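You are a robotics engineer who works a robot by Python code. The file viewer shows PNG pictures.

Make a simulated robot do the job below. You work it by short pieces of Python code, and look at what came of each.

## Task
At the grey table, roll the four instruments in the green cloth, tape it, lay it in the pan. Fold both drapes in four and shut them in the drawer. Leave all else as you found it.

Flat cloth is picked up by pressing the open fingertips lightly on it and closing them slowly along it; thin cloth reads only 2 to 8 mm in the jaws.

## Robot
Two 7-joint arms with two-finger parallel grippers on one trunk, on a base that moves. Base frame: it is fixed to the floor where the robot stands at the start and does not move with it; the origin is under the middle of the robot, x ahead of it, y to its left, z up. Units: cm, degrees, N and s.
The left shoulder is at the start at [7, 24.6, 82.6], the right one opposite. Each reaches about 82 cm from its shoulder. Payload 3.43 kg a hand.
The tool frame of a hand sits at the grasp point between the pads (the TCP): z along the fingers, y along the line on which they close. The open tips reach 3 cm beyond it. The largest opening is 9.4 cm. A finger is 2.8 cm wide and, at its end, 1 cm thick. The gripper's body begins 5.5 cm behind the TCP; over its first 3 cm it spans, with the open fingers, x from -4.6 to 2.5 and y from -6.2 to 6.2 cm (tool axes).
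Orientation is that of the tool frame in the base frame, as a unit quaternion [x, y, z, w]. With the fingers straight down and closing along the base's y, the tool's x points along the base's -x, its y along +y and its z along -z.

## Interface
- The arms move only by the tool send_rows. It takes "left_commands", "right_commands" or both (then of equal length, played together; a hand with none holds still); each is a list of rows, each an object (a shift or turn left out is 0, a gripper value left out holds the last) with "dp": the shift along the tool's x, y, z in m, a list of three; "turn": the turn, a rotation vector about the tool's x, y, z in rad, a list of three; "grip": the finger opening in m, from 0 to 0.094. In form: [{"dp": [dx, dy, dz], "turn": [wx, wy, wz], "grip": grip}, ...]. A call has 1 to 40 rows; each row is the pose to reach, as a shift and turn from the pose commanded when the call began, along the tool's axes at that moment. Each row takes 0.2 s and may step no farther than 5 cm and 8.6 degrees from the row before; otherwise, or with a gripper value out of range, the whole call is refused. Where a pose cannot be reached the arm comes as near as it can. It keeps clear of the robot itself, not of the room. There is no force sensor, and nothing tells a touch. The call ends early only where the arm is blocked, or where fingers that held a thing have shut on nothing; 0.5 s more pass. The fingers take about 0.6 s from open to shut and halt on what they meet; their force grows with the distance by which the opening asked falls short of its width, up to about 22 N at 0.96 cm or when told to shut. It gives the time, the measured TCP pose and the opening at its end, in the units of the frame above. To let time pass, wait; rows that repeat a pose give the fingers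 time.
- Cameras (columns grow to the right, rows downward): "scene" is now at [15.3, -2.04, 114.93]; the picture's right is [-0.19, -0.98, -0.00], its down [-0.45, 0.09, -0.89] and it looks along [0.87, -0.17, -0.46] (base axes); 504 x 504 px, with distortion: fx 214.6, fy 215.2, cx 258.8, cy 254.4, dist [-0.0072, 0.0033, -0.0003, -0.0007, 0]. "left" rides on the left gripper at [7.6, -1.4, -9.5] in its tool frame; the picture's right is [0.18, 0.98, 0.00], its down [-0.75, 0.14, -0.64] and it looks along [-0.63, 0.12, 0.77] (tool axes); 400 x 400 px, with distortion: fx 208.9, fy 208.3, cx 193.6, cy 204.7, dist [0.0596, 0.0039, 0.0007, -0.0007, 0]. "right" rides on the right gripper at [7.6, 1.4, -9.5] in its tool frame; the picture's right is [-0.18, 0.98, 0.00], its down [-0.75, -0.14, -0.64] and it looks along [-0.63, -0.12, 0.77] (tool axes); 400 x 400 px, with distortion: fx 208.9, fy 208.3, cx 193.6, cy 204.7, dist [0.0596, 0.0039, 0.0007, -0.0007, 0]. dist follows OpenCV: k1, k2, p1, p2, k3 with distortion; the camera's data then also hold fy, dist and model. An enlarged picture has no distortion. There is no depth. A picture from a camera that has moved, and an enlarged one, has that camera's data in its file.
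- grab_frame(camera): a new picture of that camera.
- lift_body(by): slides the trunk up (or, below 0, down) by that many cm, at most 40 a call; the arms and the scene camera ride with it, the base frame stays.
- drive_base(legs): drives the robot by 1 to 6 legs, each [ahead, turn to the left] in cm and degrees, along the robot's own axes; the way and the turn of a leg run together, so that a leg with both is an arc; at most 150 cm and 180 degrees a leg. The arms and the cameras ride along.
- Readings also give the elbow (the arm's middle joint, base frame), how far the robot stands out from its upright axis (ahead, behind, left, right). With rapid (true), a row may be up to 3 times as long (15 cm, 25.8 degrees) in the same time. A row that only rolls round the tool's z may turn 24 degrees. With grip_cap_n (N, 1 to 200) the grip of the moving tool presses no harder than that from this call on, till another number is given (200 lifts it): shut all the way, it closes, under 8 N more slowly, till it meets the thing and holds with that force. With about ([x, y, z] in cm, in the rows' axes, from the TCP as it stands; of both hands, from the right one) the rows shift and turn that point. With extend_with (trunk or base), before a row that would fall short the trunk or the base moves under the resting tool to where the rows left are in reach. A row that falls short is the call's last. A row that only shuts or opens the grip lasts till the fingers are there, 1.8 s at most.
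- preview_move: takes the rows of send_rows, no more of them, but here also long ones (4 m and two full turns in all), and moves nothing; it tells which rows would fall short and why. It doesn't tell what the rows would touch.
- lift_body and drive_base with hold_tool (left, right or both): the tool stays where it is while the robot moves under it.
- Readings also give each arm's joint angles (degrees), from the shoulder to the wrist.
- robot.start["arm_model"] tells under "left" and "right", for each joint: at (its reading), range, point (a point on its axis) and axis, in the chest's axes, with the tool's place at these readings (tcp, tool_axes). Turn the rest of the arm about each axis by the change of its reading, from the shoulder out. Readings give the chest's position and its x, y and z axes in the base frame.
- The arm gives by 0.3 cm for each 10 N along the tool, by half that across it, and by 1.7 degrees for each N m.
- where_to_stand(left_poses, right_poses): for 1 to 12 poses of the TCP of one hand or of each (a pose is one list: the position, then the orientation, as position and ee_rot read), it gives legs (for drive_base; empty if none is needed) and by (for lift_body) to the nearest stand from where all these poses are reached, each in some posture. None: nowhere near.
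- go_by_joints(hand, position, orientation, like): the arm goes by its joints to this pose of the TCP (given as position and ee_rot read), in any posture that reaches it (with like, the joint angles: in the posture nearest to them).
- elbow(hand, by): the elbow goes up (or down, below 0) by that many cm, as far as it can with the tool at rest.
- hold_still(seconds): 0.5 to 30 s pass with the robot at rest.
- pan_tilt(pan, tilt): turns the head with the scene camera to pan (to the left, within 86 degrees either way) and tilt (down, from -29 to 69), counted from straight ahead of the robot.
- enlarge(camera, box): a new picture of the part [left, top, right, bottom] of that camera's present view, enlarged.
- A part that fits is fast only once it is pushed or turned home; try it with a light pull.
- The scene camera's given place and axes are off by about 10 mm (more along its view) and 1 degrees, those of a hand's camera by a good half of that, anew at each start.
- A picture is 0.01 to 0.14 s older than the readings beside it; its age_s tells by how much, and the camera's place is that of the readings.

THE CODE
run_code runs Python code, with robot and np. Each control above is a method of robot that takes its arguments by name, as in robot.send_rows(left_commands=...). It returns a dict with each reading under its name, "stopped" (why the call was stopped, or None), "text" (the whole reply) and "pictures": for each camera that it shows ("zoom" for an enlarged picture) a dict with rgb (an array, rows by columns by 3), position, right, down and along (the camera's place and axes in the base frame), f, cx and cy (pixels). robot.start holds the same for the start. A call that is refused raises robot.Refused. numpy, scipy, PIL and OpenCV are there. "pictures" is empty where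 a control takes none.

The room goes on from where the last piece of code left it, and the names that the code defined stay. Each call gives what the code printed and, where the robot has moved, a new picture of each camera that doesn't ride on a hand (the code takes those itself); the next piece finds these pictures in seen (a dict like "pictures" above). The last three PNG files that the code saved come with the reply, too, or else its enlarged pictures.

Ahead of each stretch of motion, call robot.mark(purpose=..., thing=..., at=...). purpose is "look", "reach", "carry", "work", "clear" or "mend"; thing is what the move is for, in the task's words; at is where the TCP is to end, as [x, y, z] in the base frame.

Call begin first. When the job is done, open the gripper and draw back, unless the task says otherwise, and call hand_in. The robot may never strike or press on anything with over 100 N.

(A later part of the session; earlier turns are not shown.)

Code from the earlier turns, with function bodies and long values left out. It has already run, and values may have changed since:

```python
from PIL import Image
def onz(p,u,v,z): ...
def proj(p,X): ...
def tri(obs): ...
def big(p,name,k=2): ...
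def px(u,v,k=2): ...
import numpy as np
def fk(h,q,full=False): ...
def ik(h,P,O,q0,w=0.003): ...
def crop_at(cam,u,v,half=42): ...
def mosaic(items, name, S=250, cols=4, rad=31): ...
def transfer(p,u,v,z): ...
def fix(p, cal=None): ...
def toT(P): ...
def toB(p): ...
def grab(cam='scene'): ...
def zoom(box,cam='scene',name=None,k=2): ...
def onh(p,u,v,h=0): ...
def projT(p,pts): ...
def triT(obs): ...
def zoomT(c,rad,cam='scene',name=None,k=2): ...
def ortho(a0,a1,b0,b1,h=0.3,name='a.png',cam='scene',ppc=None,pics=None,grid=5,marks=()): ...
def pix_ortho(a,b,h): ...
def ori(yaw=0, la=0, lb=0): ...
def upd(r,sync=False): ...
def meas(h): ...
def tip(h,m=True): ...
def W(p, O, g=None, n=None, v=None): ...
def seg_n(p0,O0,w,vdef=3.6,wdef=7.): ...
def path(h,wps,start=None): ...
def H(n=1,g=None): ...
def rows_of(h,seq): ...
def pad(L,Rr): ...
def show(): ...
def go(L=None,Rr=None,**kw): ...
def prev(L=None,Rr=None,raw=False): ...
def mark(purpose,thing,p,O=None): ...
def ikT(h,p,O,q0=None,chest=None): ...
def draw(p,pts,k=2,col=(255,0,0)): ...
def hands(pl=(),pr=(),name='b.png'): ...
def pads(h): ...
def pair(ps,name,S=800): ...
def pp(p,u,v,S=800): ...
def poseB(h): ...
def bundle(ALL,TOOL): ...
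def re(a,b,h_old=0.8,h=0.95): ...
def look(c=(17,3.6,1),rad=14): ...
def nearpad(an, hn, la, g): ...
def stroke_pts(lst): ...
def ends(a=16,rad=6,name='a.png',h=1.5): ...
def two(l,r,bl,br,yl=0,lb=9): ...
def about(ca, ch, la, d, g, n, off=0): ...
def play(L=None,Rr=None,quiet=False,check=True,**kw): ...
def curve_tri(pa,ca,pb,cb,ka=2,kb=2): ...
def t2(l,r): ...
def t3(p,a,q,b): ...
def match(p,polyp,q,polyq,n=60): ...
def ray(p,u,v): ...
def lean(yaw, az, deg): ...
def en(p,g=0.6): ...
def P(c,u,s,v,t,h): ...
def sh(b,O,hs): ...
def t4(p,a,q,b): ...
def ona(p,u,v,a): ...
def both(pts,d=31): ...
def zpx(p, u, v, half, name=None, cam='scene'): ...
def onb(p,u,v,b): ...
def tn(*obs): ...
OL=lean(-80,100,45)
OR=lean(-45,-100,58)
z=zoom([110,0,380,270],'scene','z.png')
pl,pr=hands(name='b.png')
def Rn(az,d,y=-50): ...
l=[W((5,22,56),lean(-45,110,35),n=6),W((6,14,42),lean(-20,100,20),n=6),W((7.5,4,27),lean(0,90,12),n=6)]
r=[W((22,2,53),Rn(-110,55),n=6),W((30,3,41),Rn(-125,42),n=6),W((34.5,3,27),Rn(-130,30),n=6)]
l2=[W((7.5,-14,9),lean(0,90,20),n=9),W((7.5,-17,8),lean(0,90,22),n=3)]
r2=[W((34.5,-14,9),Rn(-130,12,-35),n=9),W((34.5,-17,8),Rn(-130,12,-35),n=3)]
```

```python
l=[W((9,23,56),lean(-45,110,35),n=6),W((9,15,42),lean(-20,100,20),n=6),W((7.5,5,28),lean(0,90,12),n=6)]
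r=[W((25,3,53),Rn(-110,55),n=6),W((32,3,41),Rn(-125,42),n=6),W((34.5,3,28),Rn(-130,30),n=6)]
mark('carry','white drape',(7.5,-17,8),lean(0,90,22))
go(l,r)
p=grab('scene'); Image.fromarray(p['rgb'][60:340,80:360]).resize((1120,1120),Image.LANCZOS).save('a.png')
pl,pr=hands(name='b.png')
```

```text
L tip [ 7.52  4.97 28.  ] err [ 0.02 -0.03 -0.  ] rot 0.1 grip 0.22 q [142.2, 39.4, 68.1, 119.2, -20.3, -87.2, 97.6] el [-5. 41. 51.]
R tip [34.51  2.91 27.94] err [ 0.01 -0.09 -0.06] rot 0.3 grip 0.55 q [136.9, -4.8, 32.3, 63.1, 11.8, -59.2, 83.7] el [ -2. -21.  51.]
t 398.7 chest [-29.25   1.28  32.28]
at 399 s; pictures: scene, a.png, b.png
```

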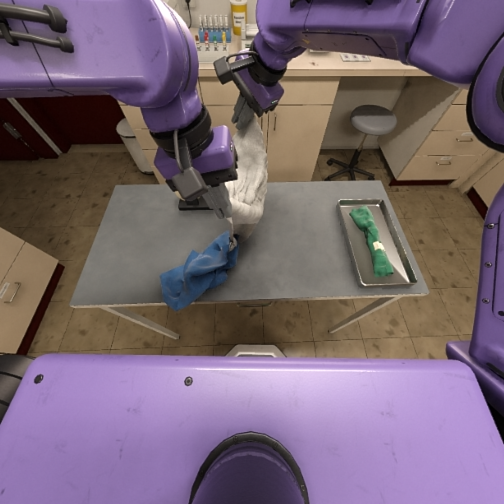

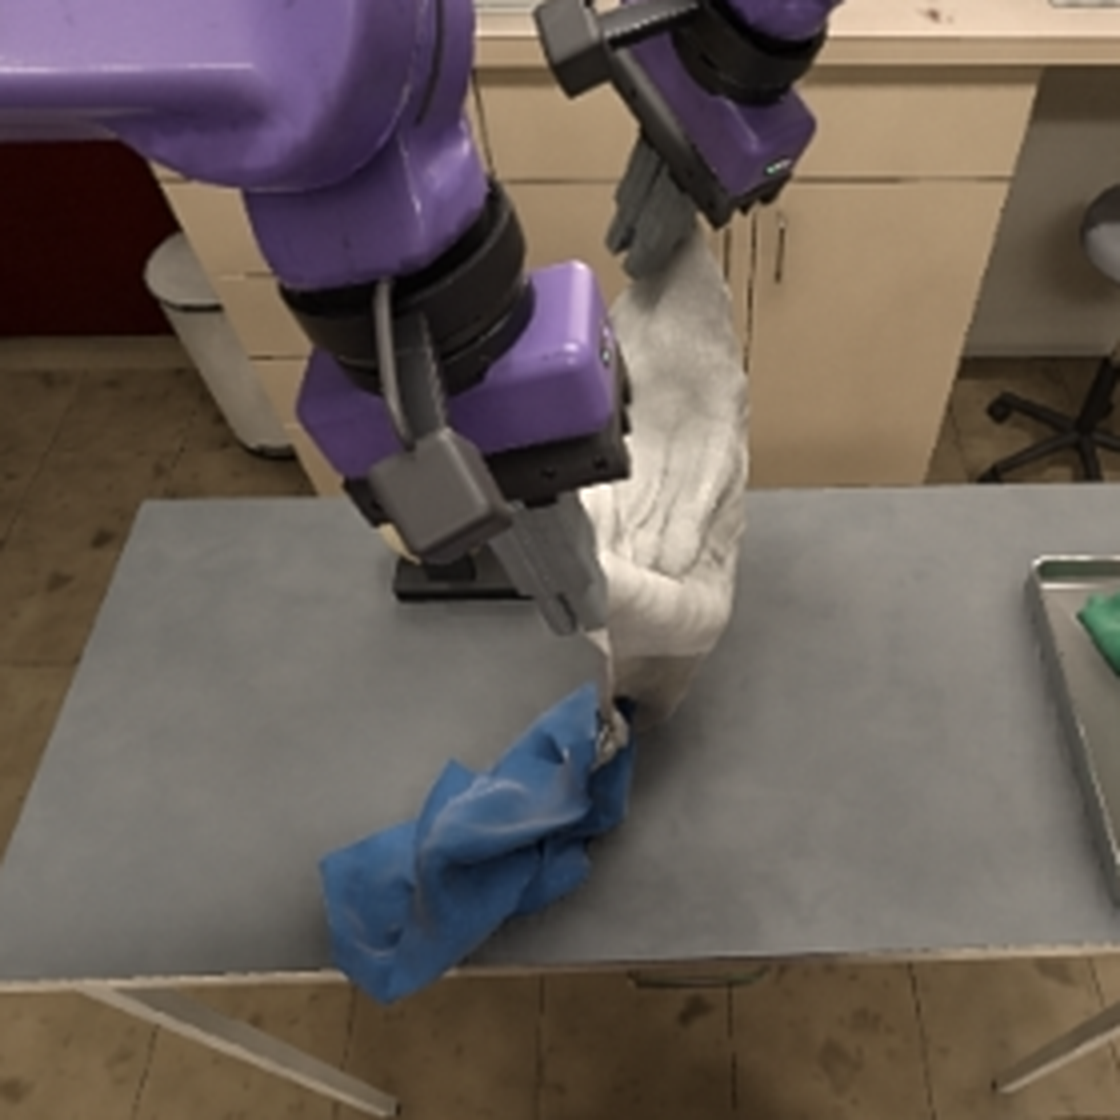

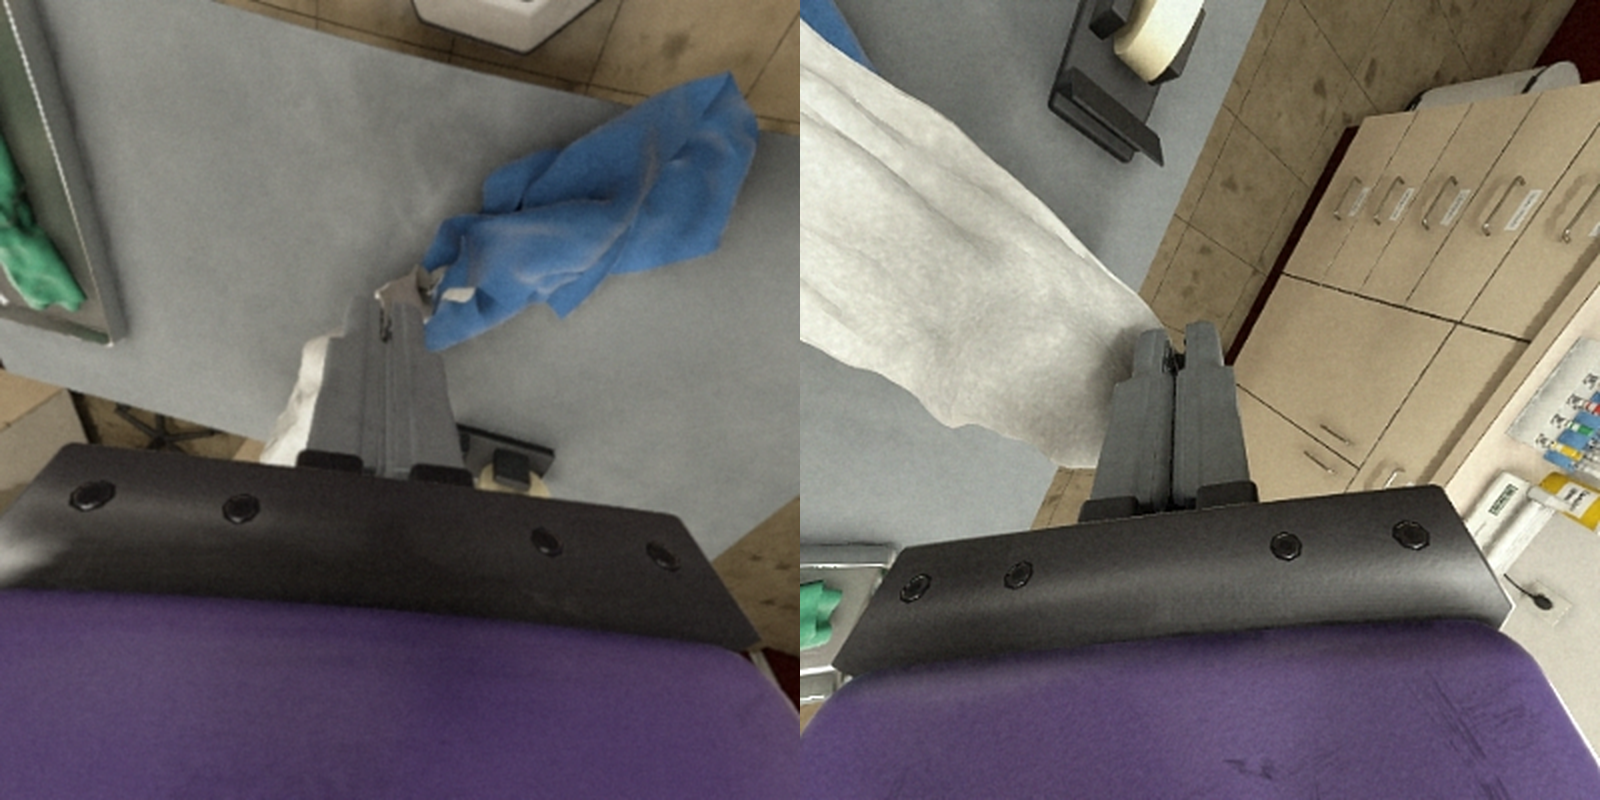

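```python
l2=[W((7.5,-13,10),lean(0,90,20),n=9),W((7.5,-17,7.5),lean(0,90,22),n=4)]
r2=[W((34.5,-13,10),Rn(-130,12,-35),n=9),W((34.5,-17,7.5),Rn(-130,12,-35),n=4)]
go(l2,r2)
p=grab('scene'); Image.fromarray(p['rgb'][100:340,120:360]).resize((1080,1080),Image.LANCZOS).save('a.png')
pl,pr=hands(name='b.png')
```

```text
L tip [  7.5  -17.     7.51] err [0.   0.   0.01] rot 0.2 grip 0.22 q [115.7, -1.2, 62.0, 100.1, -55.3, -44.0, 103.1] el [ 5. 21. 44.]
R tip [ 34.51 -17.02   7.54] err [ 0.01 -0.02  0.04] rot 0.2 grip 0.55 q [120.3, 7.0, 21.0, 67.2, -1.8, -56.6, 60.5] el [  3. -28.  44.]
t 402.9 chest [-29.27   1.28  32.29]
at 403 s; pictures: scene, a.png, b.png
```

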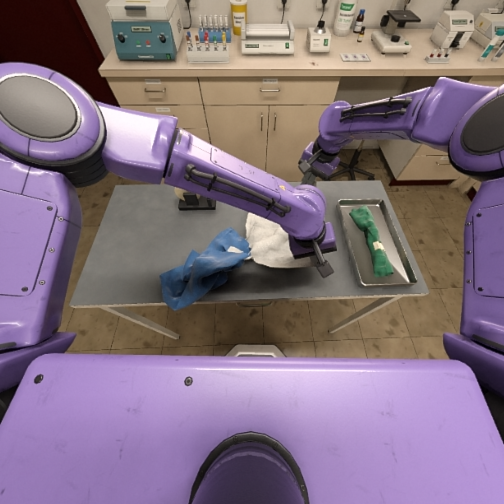

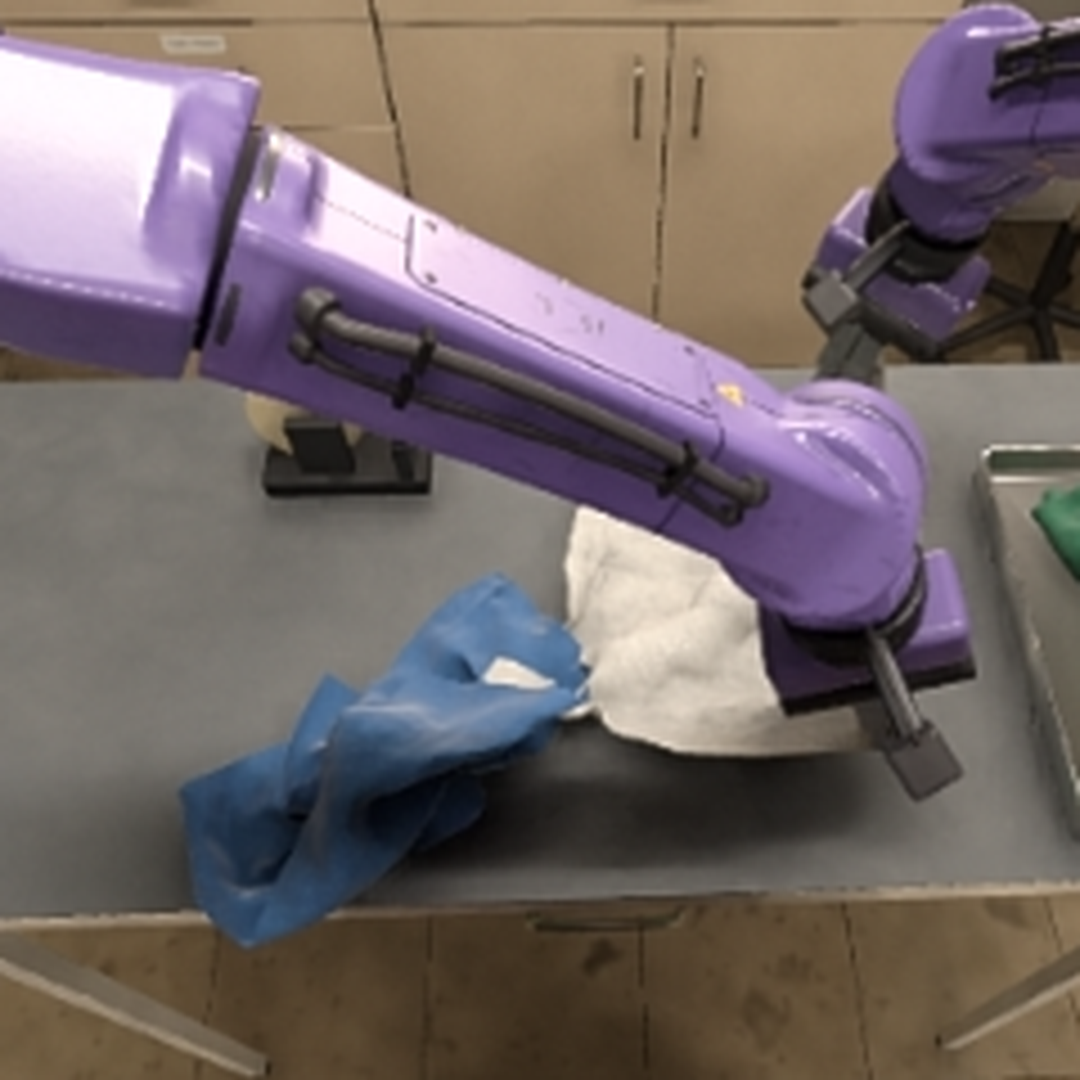

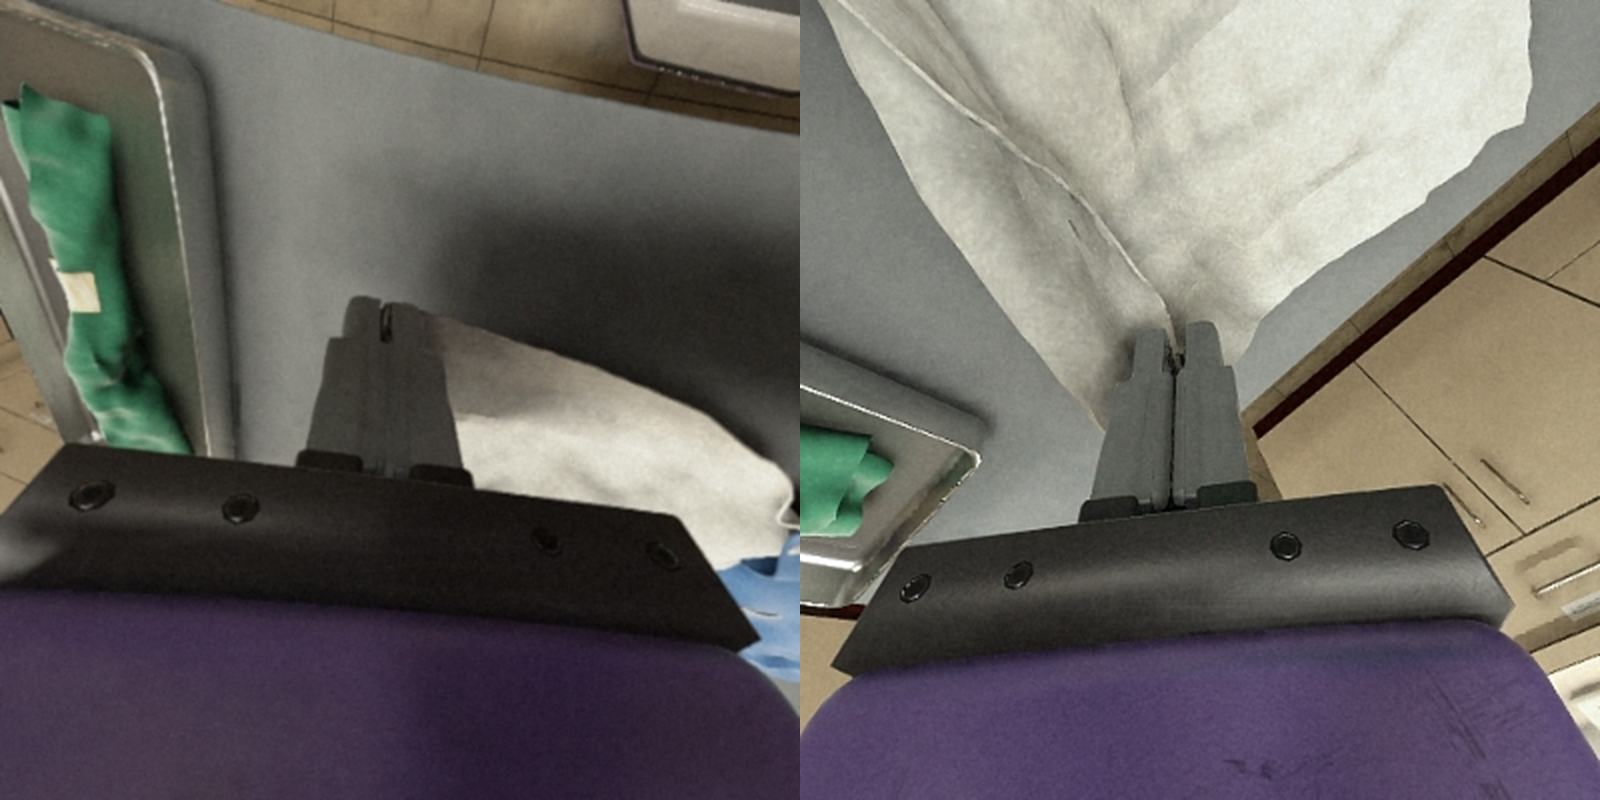

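```python
z=zoomT((16,1,1),14,'scene','z.png')
print('Wd',[onh(pr,*px(725,122),h) for h in (0.2,1.5,3)])
for uv in [(732,20),(690,135),(630,195),(540,245),(460,315)]: print(uv,onh(pr,*px(*uv),0.3))
zr=zoom([280,0,400,120],'right','c.png')
```

```text
Wd [array([42.78, -0.87,  0.2 ]), array([41.75, -1.65,  1.5 ]), array([40.57, -2.54,  3.  ])]
(732, 20) [39.15  0.1   0.3 ]
(690, 135) [41.89 -2.25  0.3 ]
(630, 195) [42.1  -5.24  0.3 ]
(540, 245) [40.53 -9.6   0.3 ]
(460, 315) [ 40.21 -14.81   0.3 ]
at 403 s; pictures: z.png, c.png
```

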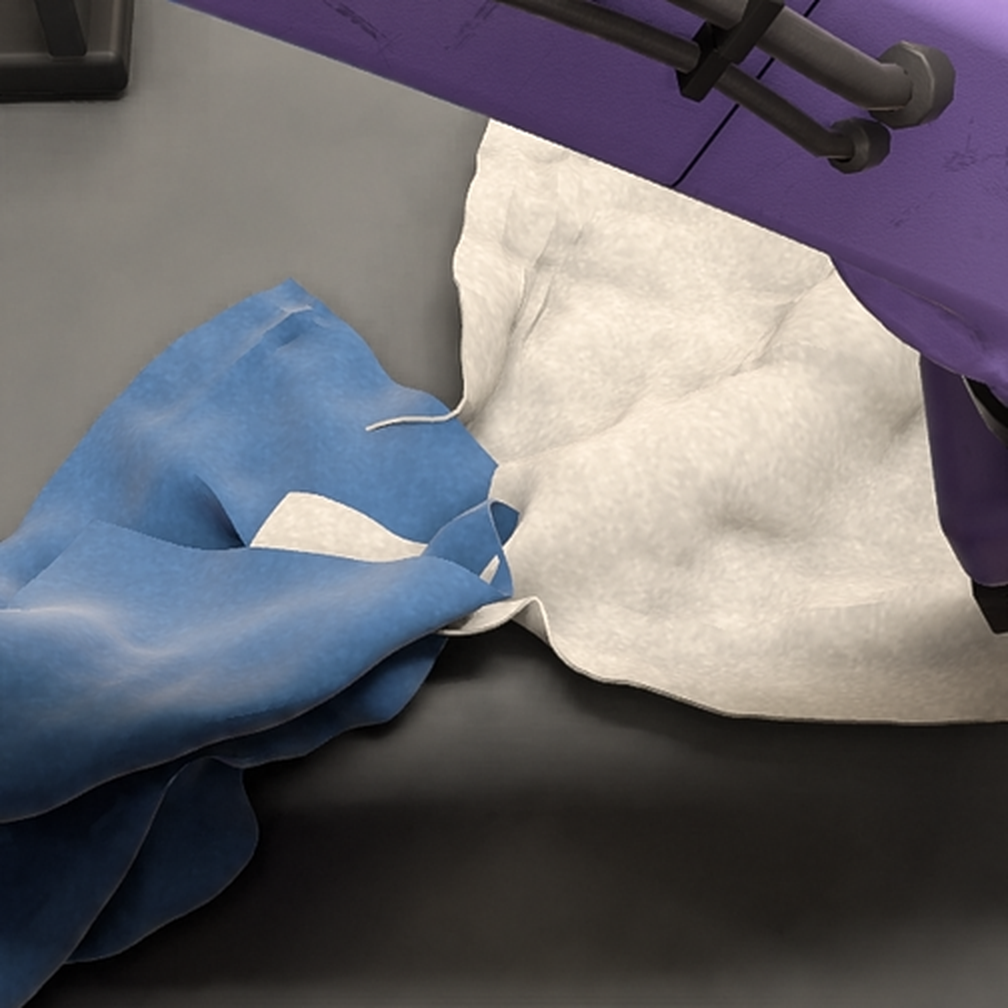

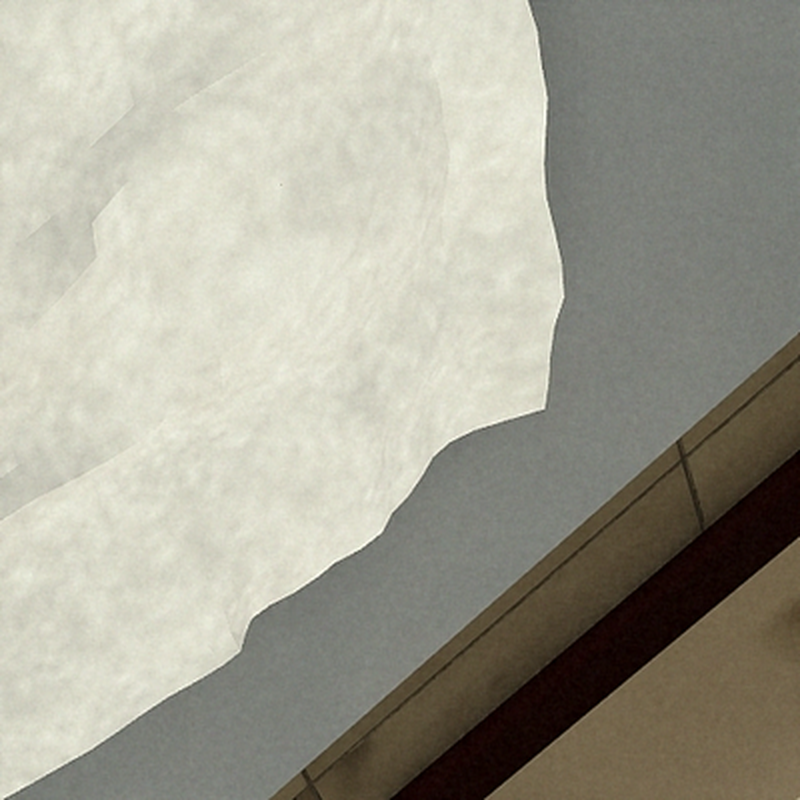

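```python
Wd=np.array([42.6,-1.0]);ua=np.array([0.985,-0.174]);ub=np.array([0.174,0.985])
def wp(ap,bp,h): return P(Wd,ua,ap,ub,bp,h)
OL=lean(-10,80,22); OR=lean(-75,-160,22)
l=[W(wp(-28.6,-18.5,10),lean(-8,85,20),n=4),W(wp(-28.6,-12,10.5),OL,n=4),W(wp(-28.6,-5.5,7.5),OL,n=4),W(wp(-28.6,-2.0,4.8),OL,n=3)]
r=[W(wp(-1.6,-18.5,10),lean(-45,-145,16),n=4),W(wp(-1.6,-12,10.5),lean(-58,-155,20),n=4),W(wp(-1.6,-5.5,7.0),OR,n=4),W(wp(-1.6,-2.0,3.5),OR,n=3)]
mark('work','white drape (first fold)',wp(-28.6,-1.2,3),OL)
go(l,r)
z=zoomT((27,-5,1),20,'scene','z.png')
pl,pr=hands(name='b.png')
```

```text
L tip [14.07  2.02  4.83] err [-0.01  0.02  0.03] rot 0.2 grip 0.22 q [108.6, 34.9, 58.3, 111.6, -55.3, -54.0, 71.6] el [ 4. 39. 39.]
R tip [40.61 -2.71  3.5 ] err [-0.07 -0.02  0.  ] rot 0.2 grip 0.55 q [107.3, -18.3, 9.7, 45.6, 7.7, -45.1, 104.5] el [  4. -16.  38.]
t 406.8 chest [-29.27   1.25  32.26]
at 407 s; pictures: scene, z.png, b.png
```

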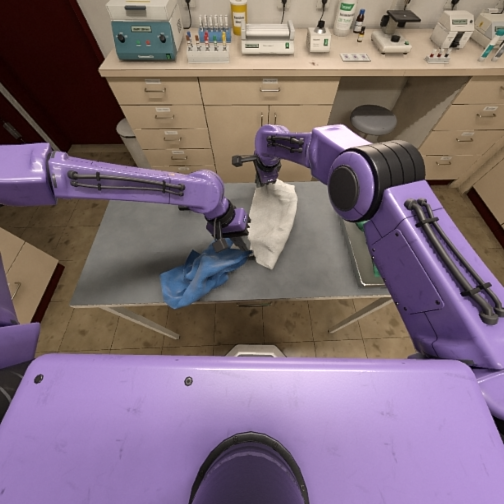

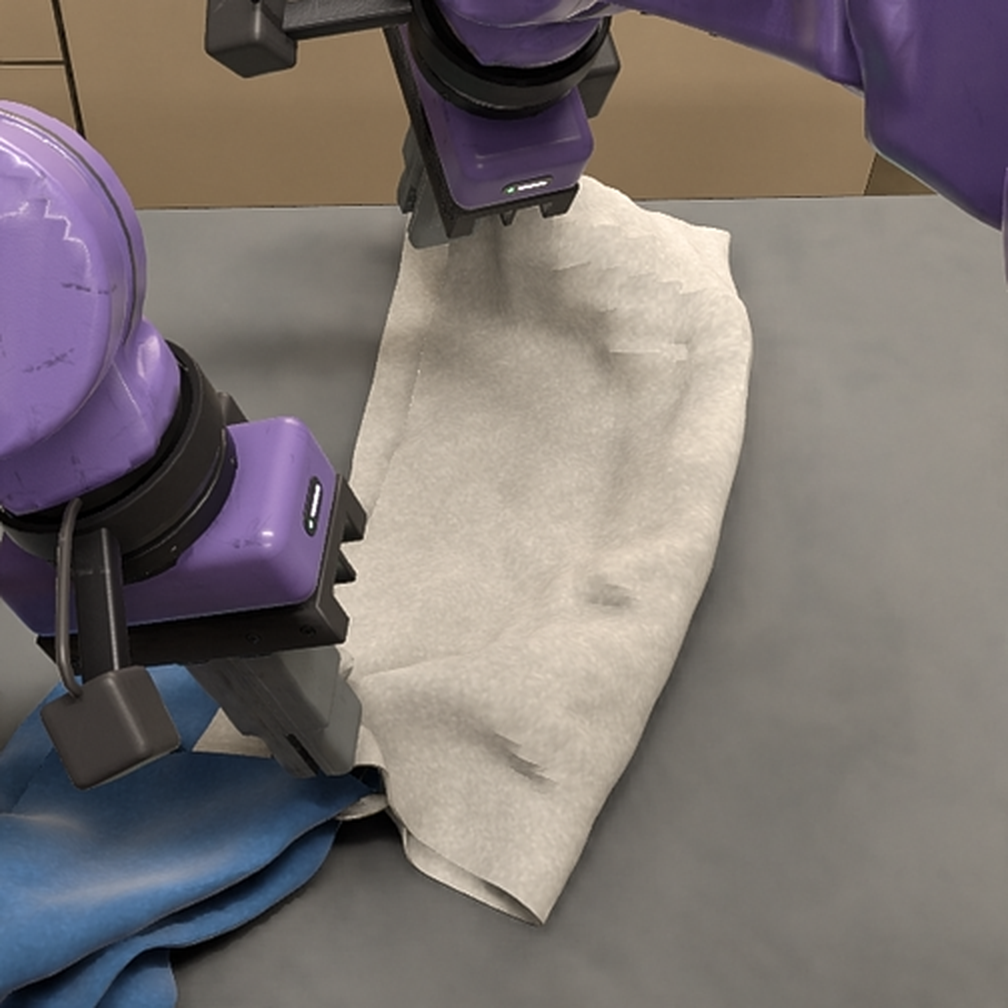

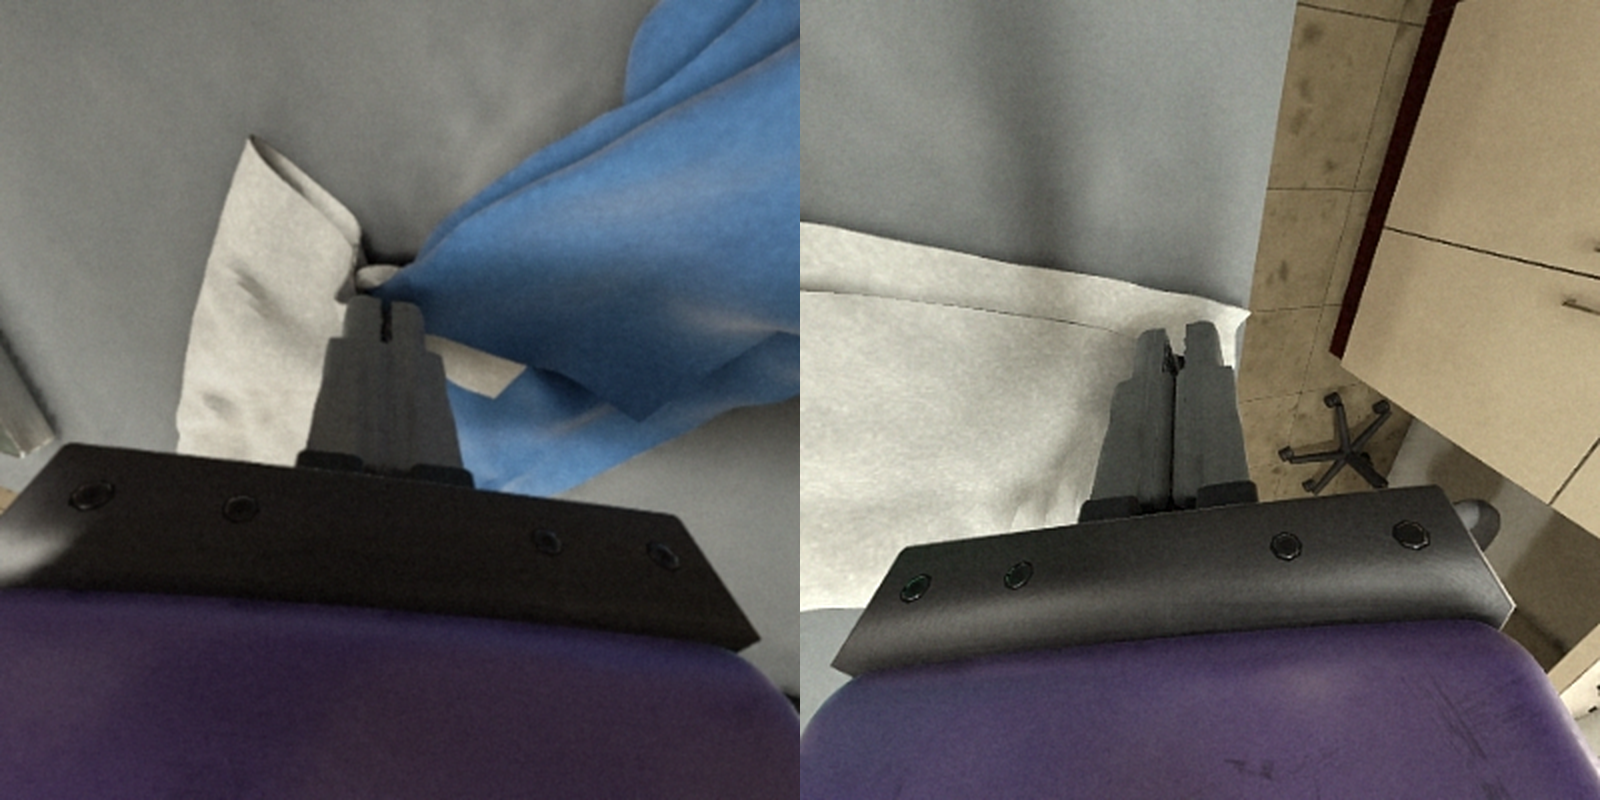

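```python
show()
p=grab('scene')
from PIL import Image
Image.fromarray(p['rgb']).resize((1008,1008),Image.LANCZOS).save('s.png')
ortho(-10,50,-30,40,0.3,'o.png')
pl,pr=hands(name='b.png')
import inspect
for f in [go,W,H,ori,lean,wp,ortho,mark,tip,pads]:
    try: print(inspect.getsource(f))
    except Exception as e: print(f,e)
```

```text
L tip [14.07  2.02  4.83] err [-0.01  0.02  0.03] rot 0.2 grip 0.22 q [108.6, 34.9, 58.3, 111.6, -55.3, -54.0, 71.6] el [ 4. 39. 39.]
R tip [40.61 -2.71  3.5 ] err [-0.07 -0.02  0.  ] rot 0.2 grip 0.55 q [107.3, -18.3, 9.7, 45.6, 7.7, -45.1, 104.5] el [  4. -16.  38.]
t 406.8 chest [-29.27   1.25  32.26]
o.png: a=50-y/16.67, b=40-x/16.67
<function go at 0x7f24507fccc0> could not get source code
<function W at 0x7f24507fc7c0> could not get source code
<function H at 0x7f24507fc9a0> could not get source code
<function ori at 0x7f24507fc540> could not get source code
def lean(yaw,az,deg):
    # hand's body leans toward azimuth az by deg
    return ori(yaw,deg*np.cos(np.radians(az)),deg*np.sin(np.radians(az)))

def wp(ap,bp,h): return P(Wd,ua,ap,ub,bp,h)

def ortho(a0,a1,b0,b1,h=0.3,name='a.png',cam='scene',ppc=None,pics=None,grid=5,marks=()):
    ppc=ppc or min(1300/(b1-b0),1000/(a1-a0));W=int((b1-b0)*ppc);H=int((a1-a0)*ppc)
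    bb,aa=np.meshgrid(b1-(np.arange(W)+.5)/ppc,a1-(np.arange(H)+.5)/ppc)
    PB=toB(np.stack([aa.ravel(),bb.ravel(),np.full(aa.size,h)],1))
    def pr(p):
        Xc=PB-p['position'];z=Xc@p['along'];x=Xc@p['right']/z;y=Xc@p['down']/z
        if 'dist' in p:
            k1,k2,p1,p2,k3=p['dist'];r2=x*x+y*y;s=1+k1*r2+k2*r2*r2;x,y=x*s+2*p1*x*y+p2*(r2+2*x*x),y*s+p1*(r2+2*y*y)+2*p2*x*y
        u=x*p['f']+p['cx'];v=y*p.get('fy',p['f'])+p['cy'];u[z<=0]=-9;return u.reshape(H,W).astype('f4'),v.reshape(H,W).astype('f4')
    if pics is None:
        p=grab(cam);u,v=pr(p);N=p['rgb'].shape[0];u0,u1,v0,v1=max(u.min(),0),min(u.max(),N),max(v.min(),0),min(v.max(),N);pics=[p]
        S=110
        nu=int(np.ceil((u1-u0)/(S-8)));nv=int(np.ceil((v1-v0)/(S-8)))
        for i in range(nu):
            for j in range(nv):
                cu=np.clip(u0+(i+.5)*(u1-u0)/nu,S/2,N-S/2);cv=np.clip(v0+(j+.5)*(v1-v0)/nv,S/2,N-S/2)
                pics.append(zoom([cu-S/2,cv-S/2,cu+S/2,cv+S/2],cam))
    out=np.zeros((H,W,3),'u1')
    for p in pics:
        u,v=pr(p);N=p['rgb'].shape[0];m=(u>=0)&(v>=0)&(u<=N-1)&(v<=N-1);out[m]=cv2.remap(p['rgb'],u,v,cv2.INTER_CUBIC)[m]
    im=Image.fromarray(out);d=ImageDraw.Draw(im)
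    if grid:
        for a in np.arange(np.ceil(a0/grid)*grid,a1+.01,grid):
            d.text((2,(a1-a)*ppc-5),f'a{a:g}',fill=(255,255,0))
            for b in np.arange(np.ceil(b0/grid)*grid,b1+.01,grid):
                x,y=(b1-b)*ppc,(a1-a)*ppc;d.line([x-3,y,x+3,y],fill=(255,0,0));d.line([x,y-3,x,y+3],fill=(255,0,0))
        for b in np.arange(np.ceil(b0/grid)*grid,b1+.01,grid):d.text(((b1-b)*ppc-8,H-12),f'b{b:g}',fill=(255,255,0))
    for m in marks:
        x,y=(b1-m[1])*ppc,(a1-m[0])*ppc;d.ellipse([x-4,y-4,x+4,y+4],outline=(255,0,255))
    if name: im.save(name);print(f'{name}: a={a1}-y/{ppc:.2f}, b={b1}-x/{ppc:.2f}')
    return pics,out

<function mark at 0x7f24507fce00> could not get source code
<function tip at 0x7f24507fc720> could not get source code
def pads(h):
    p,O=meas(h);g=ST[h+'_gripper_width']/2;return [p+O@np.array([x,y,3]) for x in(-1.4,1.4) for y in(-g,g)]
at 407 s; pictures: s.png, o.png, b.png
```

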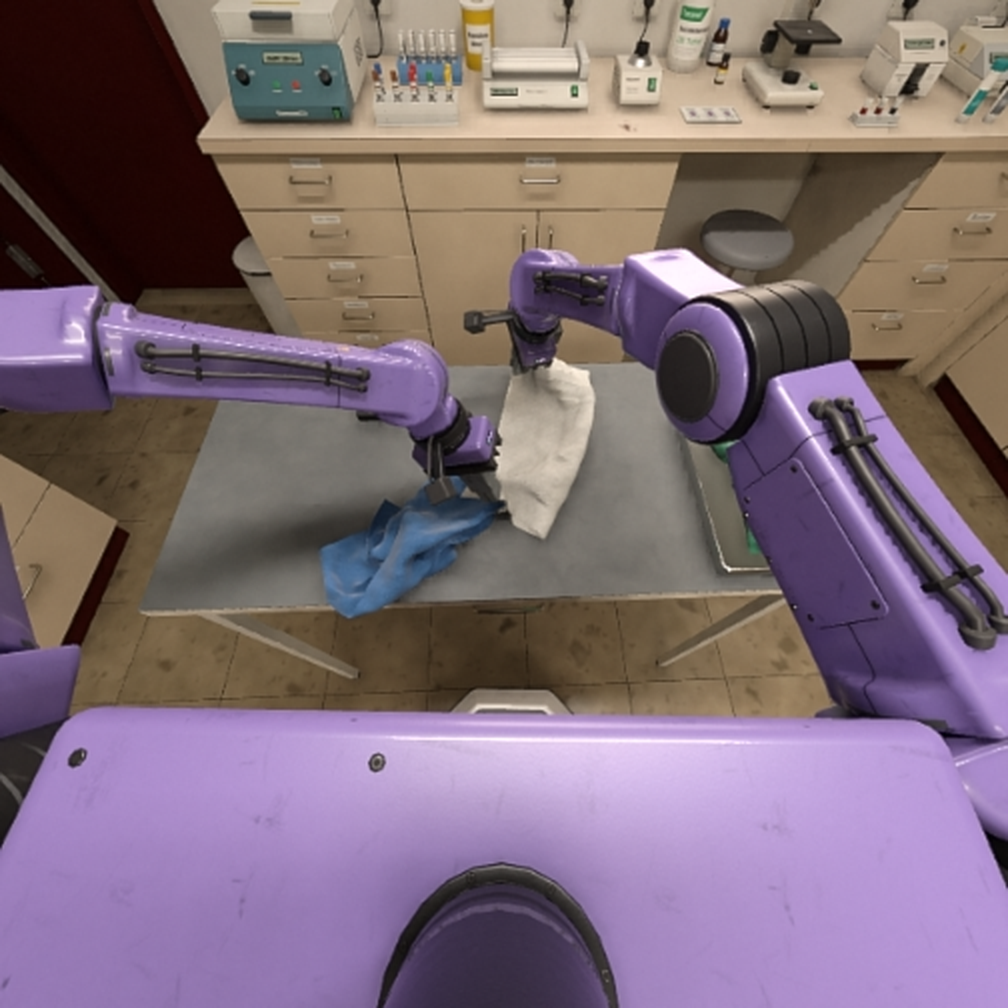

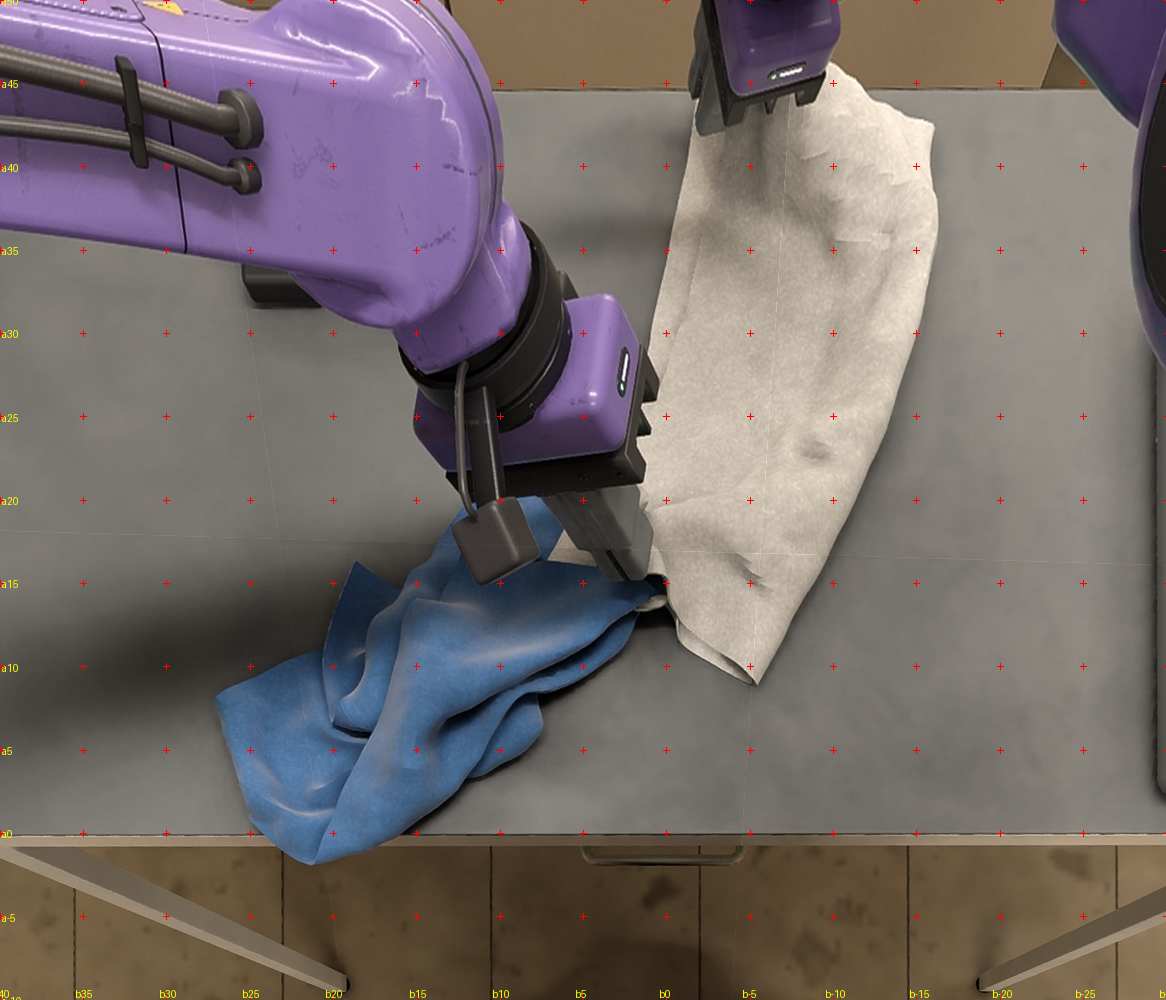

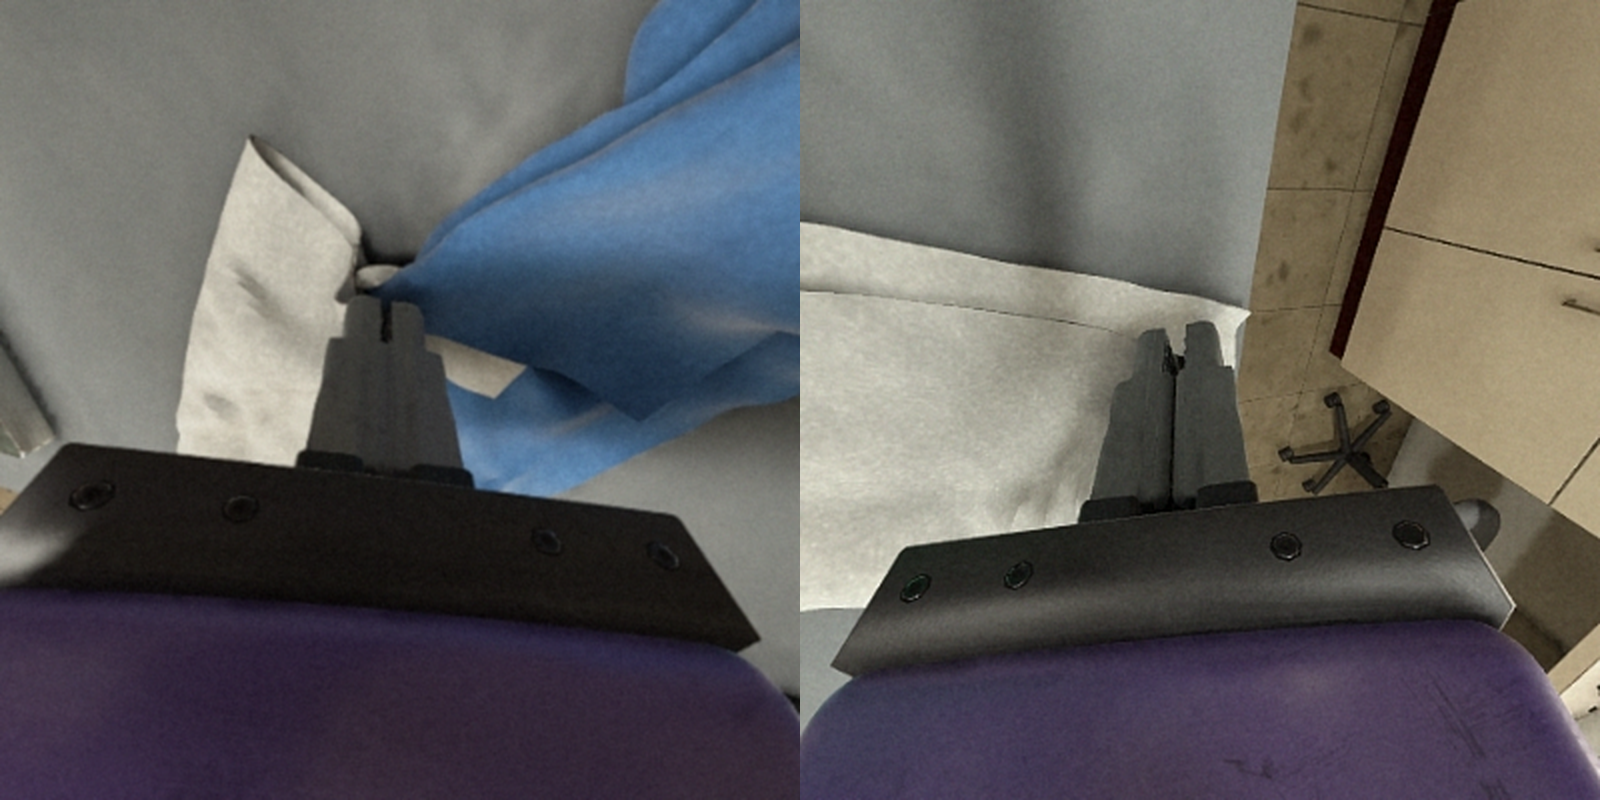

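```python
z1=zoomT([15,1,2],10,'scene','z1.png')
z2=zoom([100,60,290,250],'left','z2.png')
z3=zoom([100,90,280,270],'right','z3.png')
print(onh(pl,527/2,367/2,1.5),onh(pl,497/2,398/2,1.5),onh(pl,250/2,137/2,0.5),onh(pr,(1250-800)/2,312/2,0.3))
```

```text
[15.81  7.1   1.5 ] [17.57  6.25  1.5 ] [ 8.99 -5.45  0.5 ] [44.91 -2.51  0.3 ]
at 407 s; pictures: z1.png, z2.png, z3.png
```

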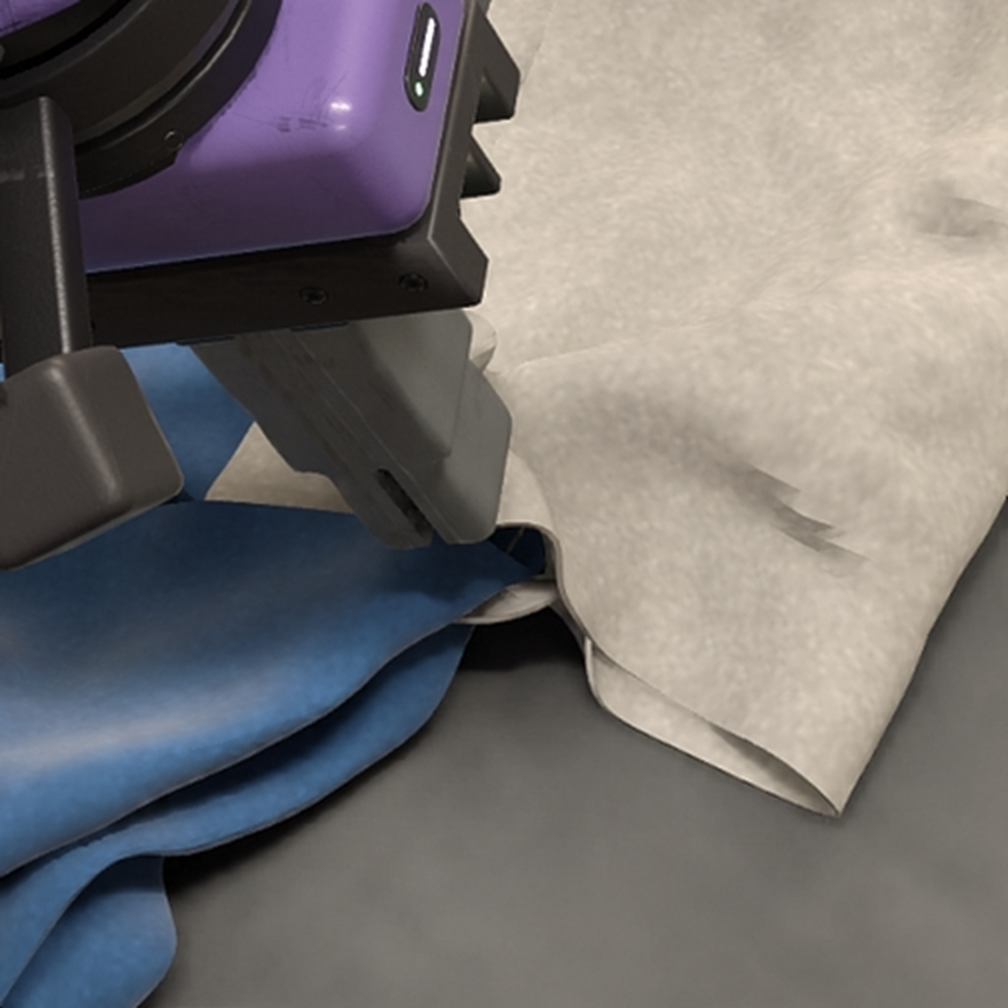

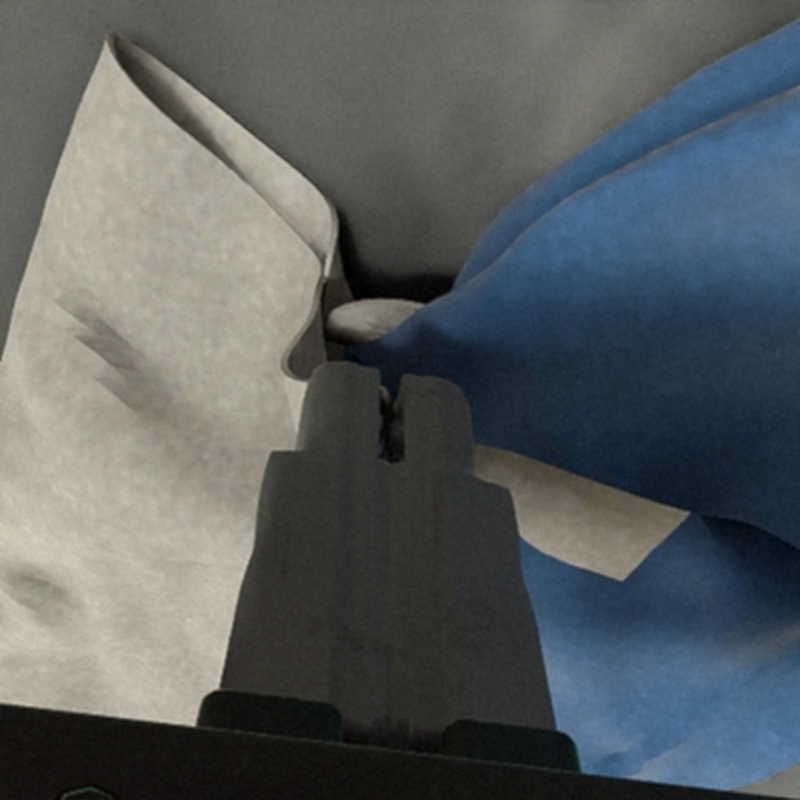

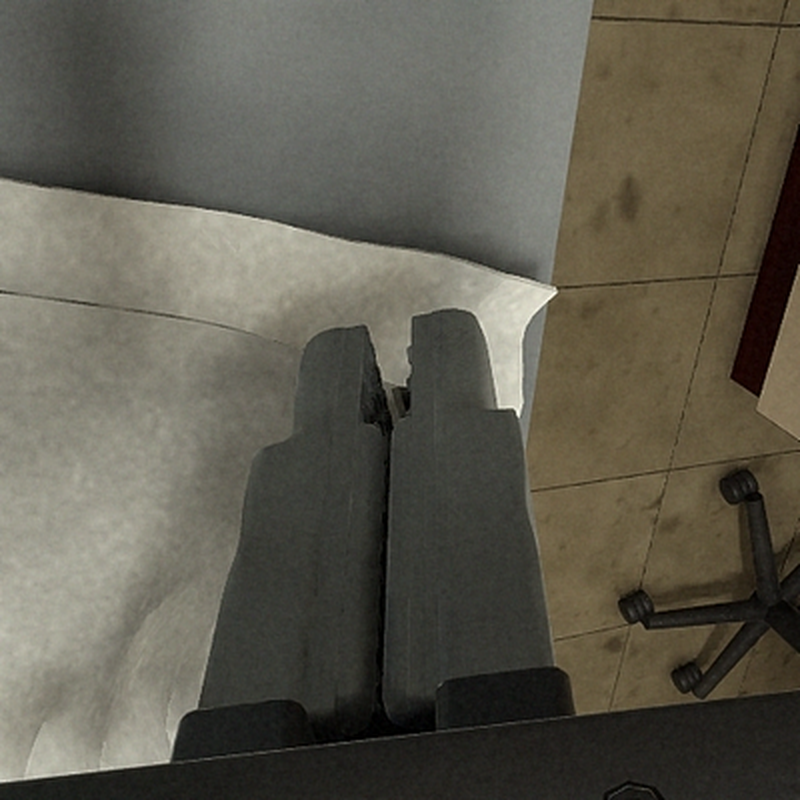

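```python
OL=lean(-10,80,22);OR=lean(-75,-160,22)
mark('work','white drape',[14.9,3.9,3.6],OL)
go([W([14.7,3.5,4.5],OL,n=3),W([14.9,3.9,3.6],OL,n=2)],[W([41.0,-1.2,2.9],OR,n=3),W([41.0,-0.9,1.5],OR,n=2)])
pl,pr=hands(name='b.png')
z1=zoomT([26,-4,1],24,'scene','z1.png')
```

```text
L tip [14.86  3.91  3.61] err [-0.04  0.01  0.01] rot 0.3 grip 0.22 q [107.6, 37.3, 56.9, 110.9, -55.6, -53.7, 68.1] el [ 4. 40. 38.]
R tip [40.97 -0.87  1.54] err [-0.03  0.03  0.04] rot 0.2 grip 0.55 q [100.6, -19.3, 11.4, 37.1, 3.0, -47.9, 108.6] el [  4. -15.  34.]
t 408.4 chest [-29.26   1.3   32.23]
at 408 s; pictures: scene, b.png, z1.png
```

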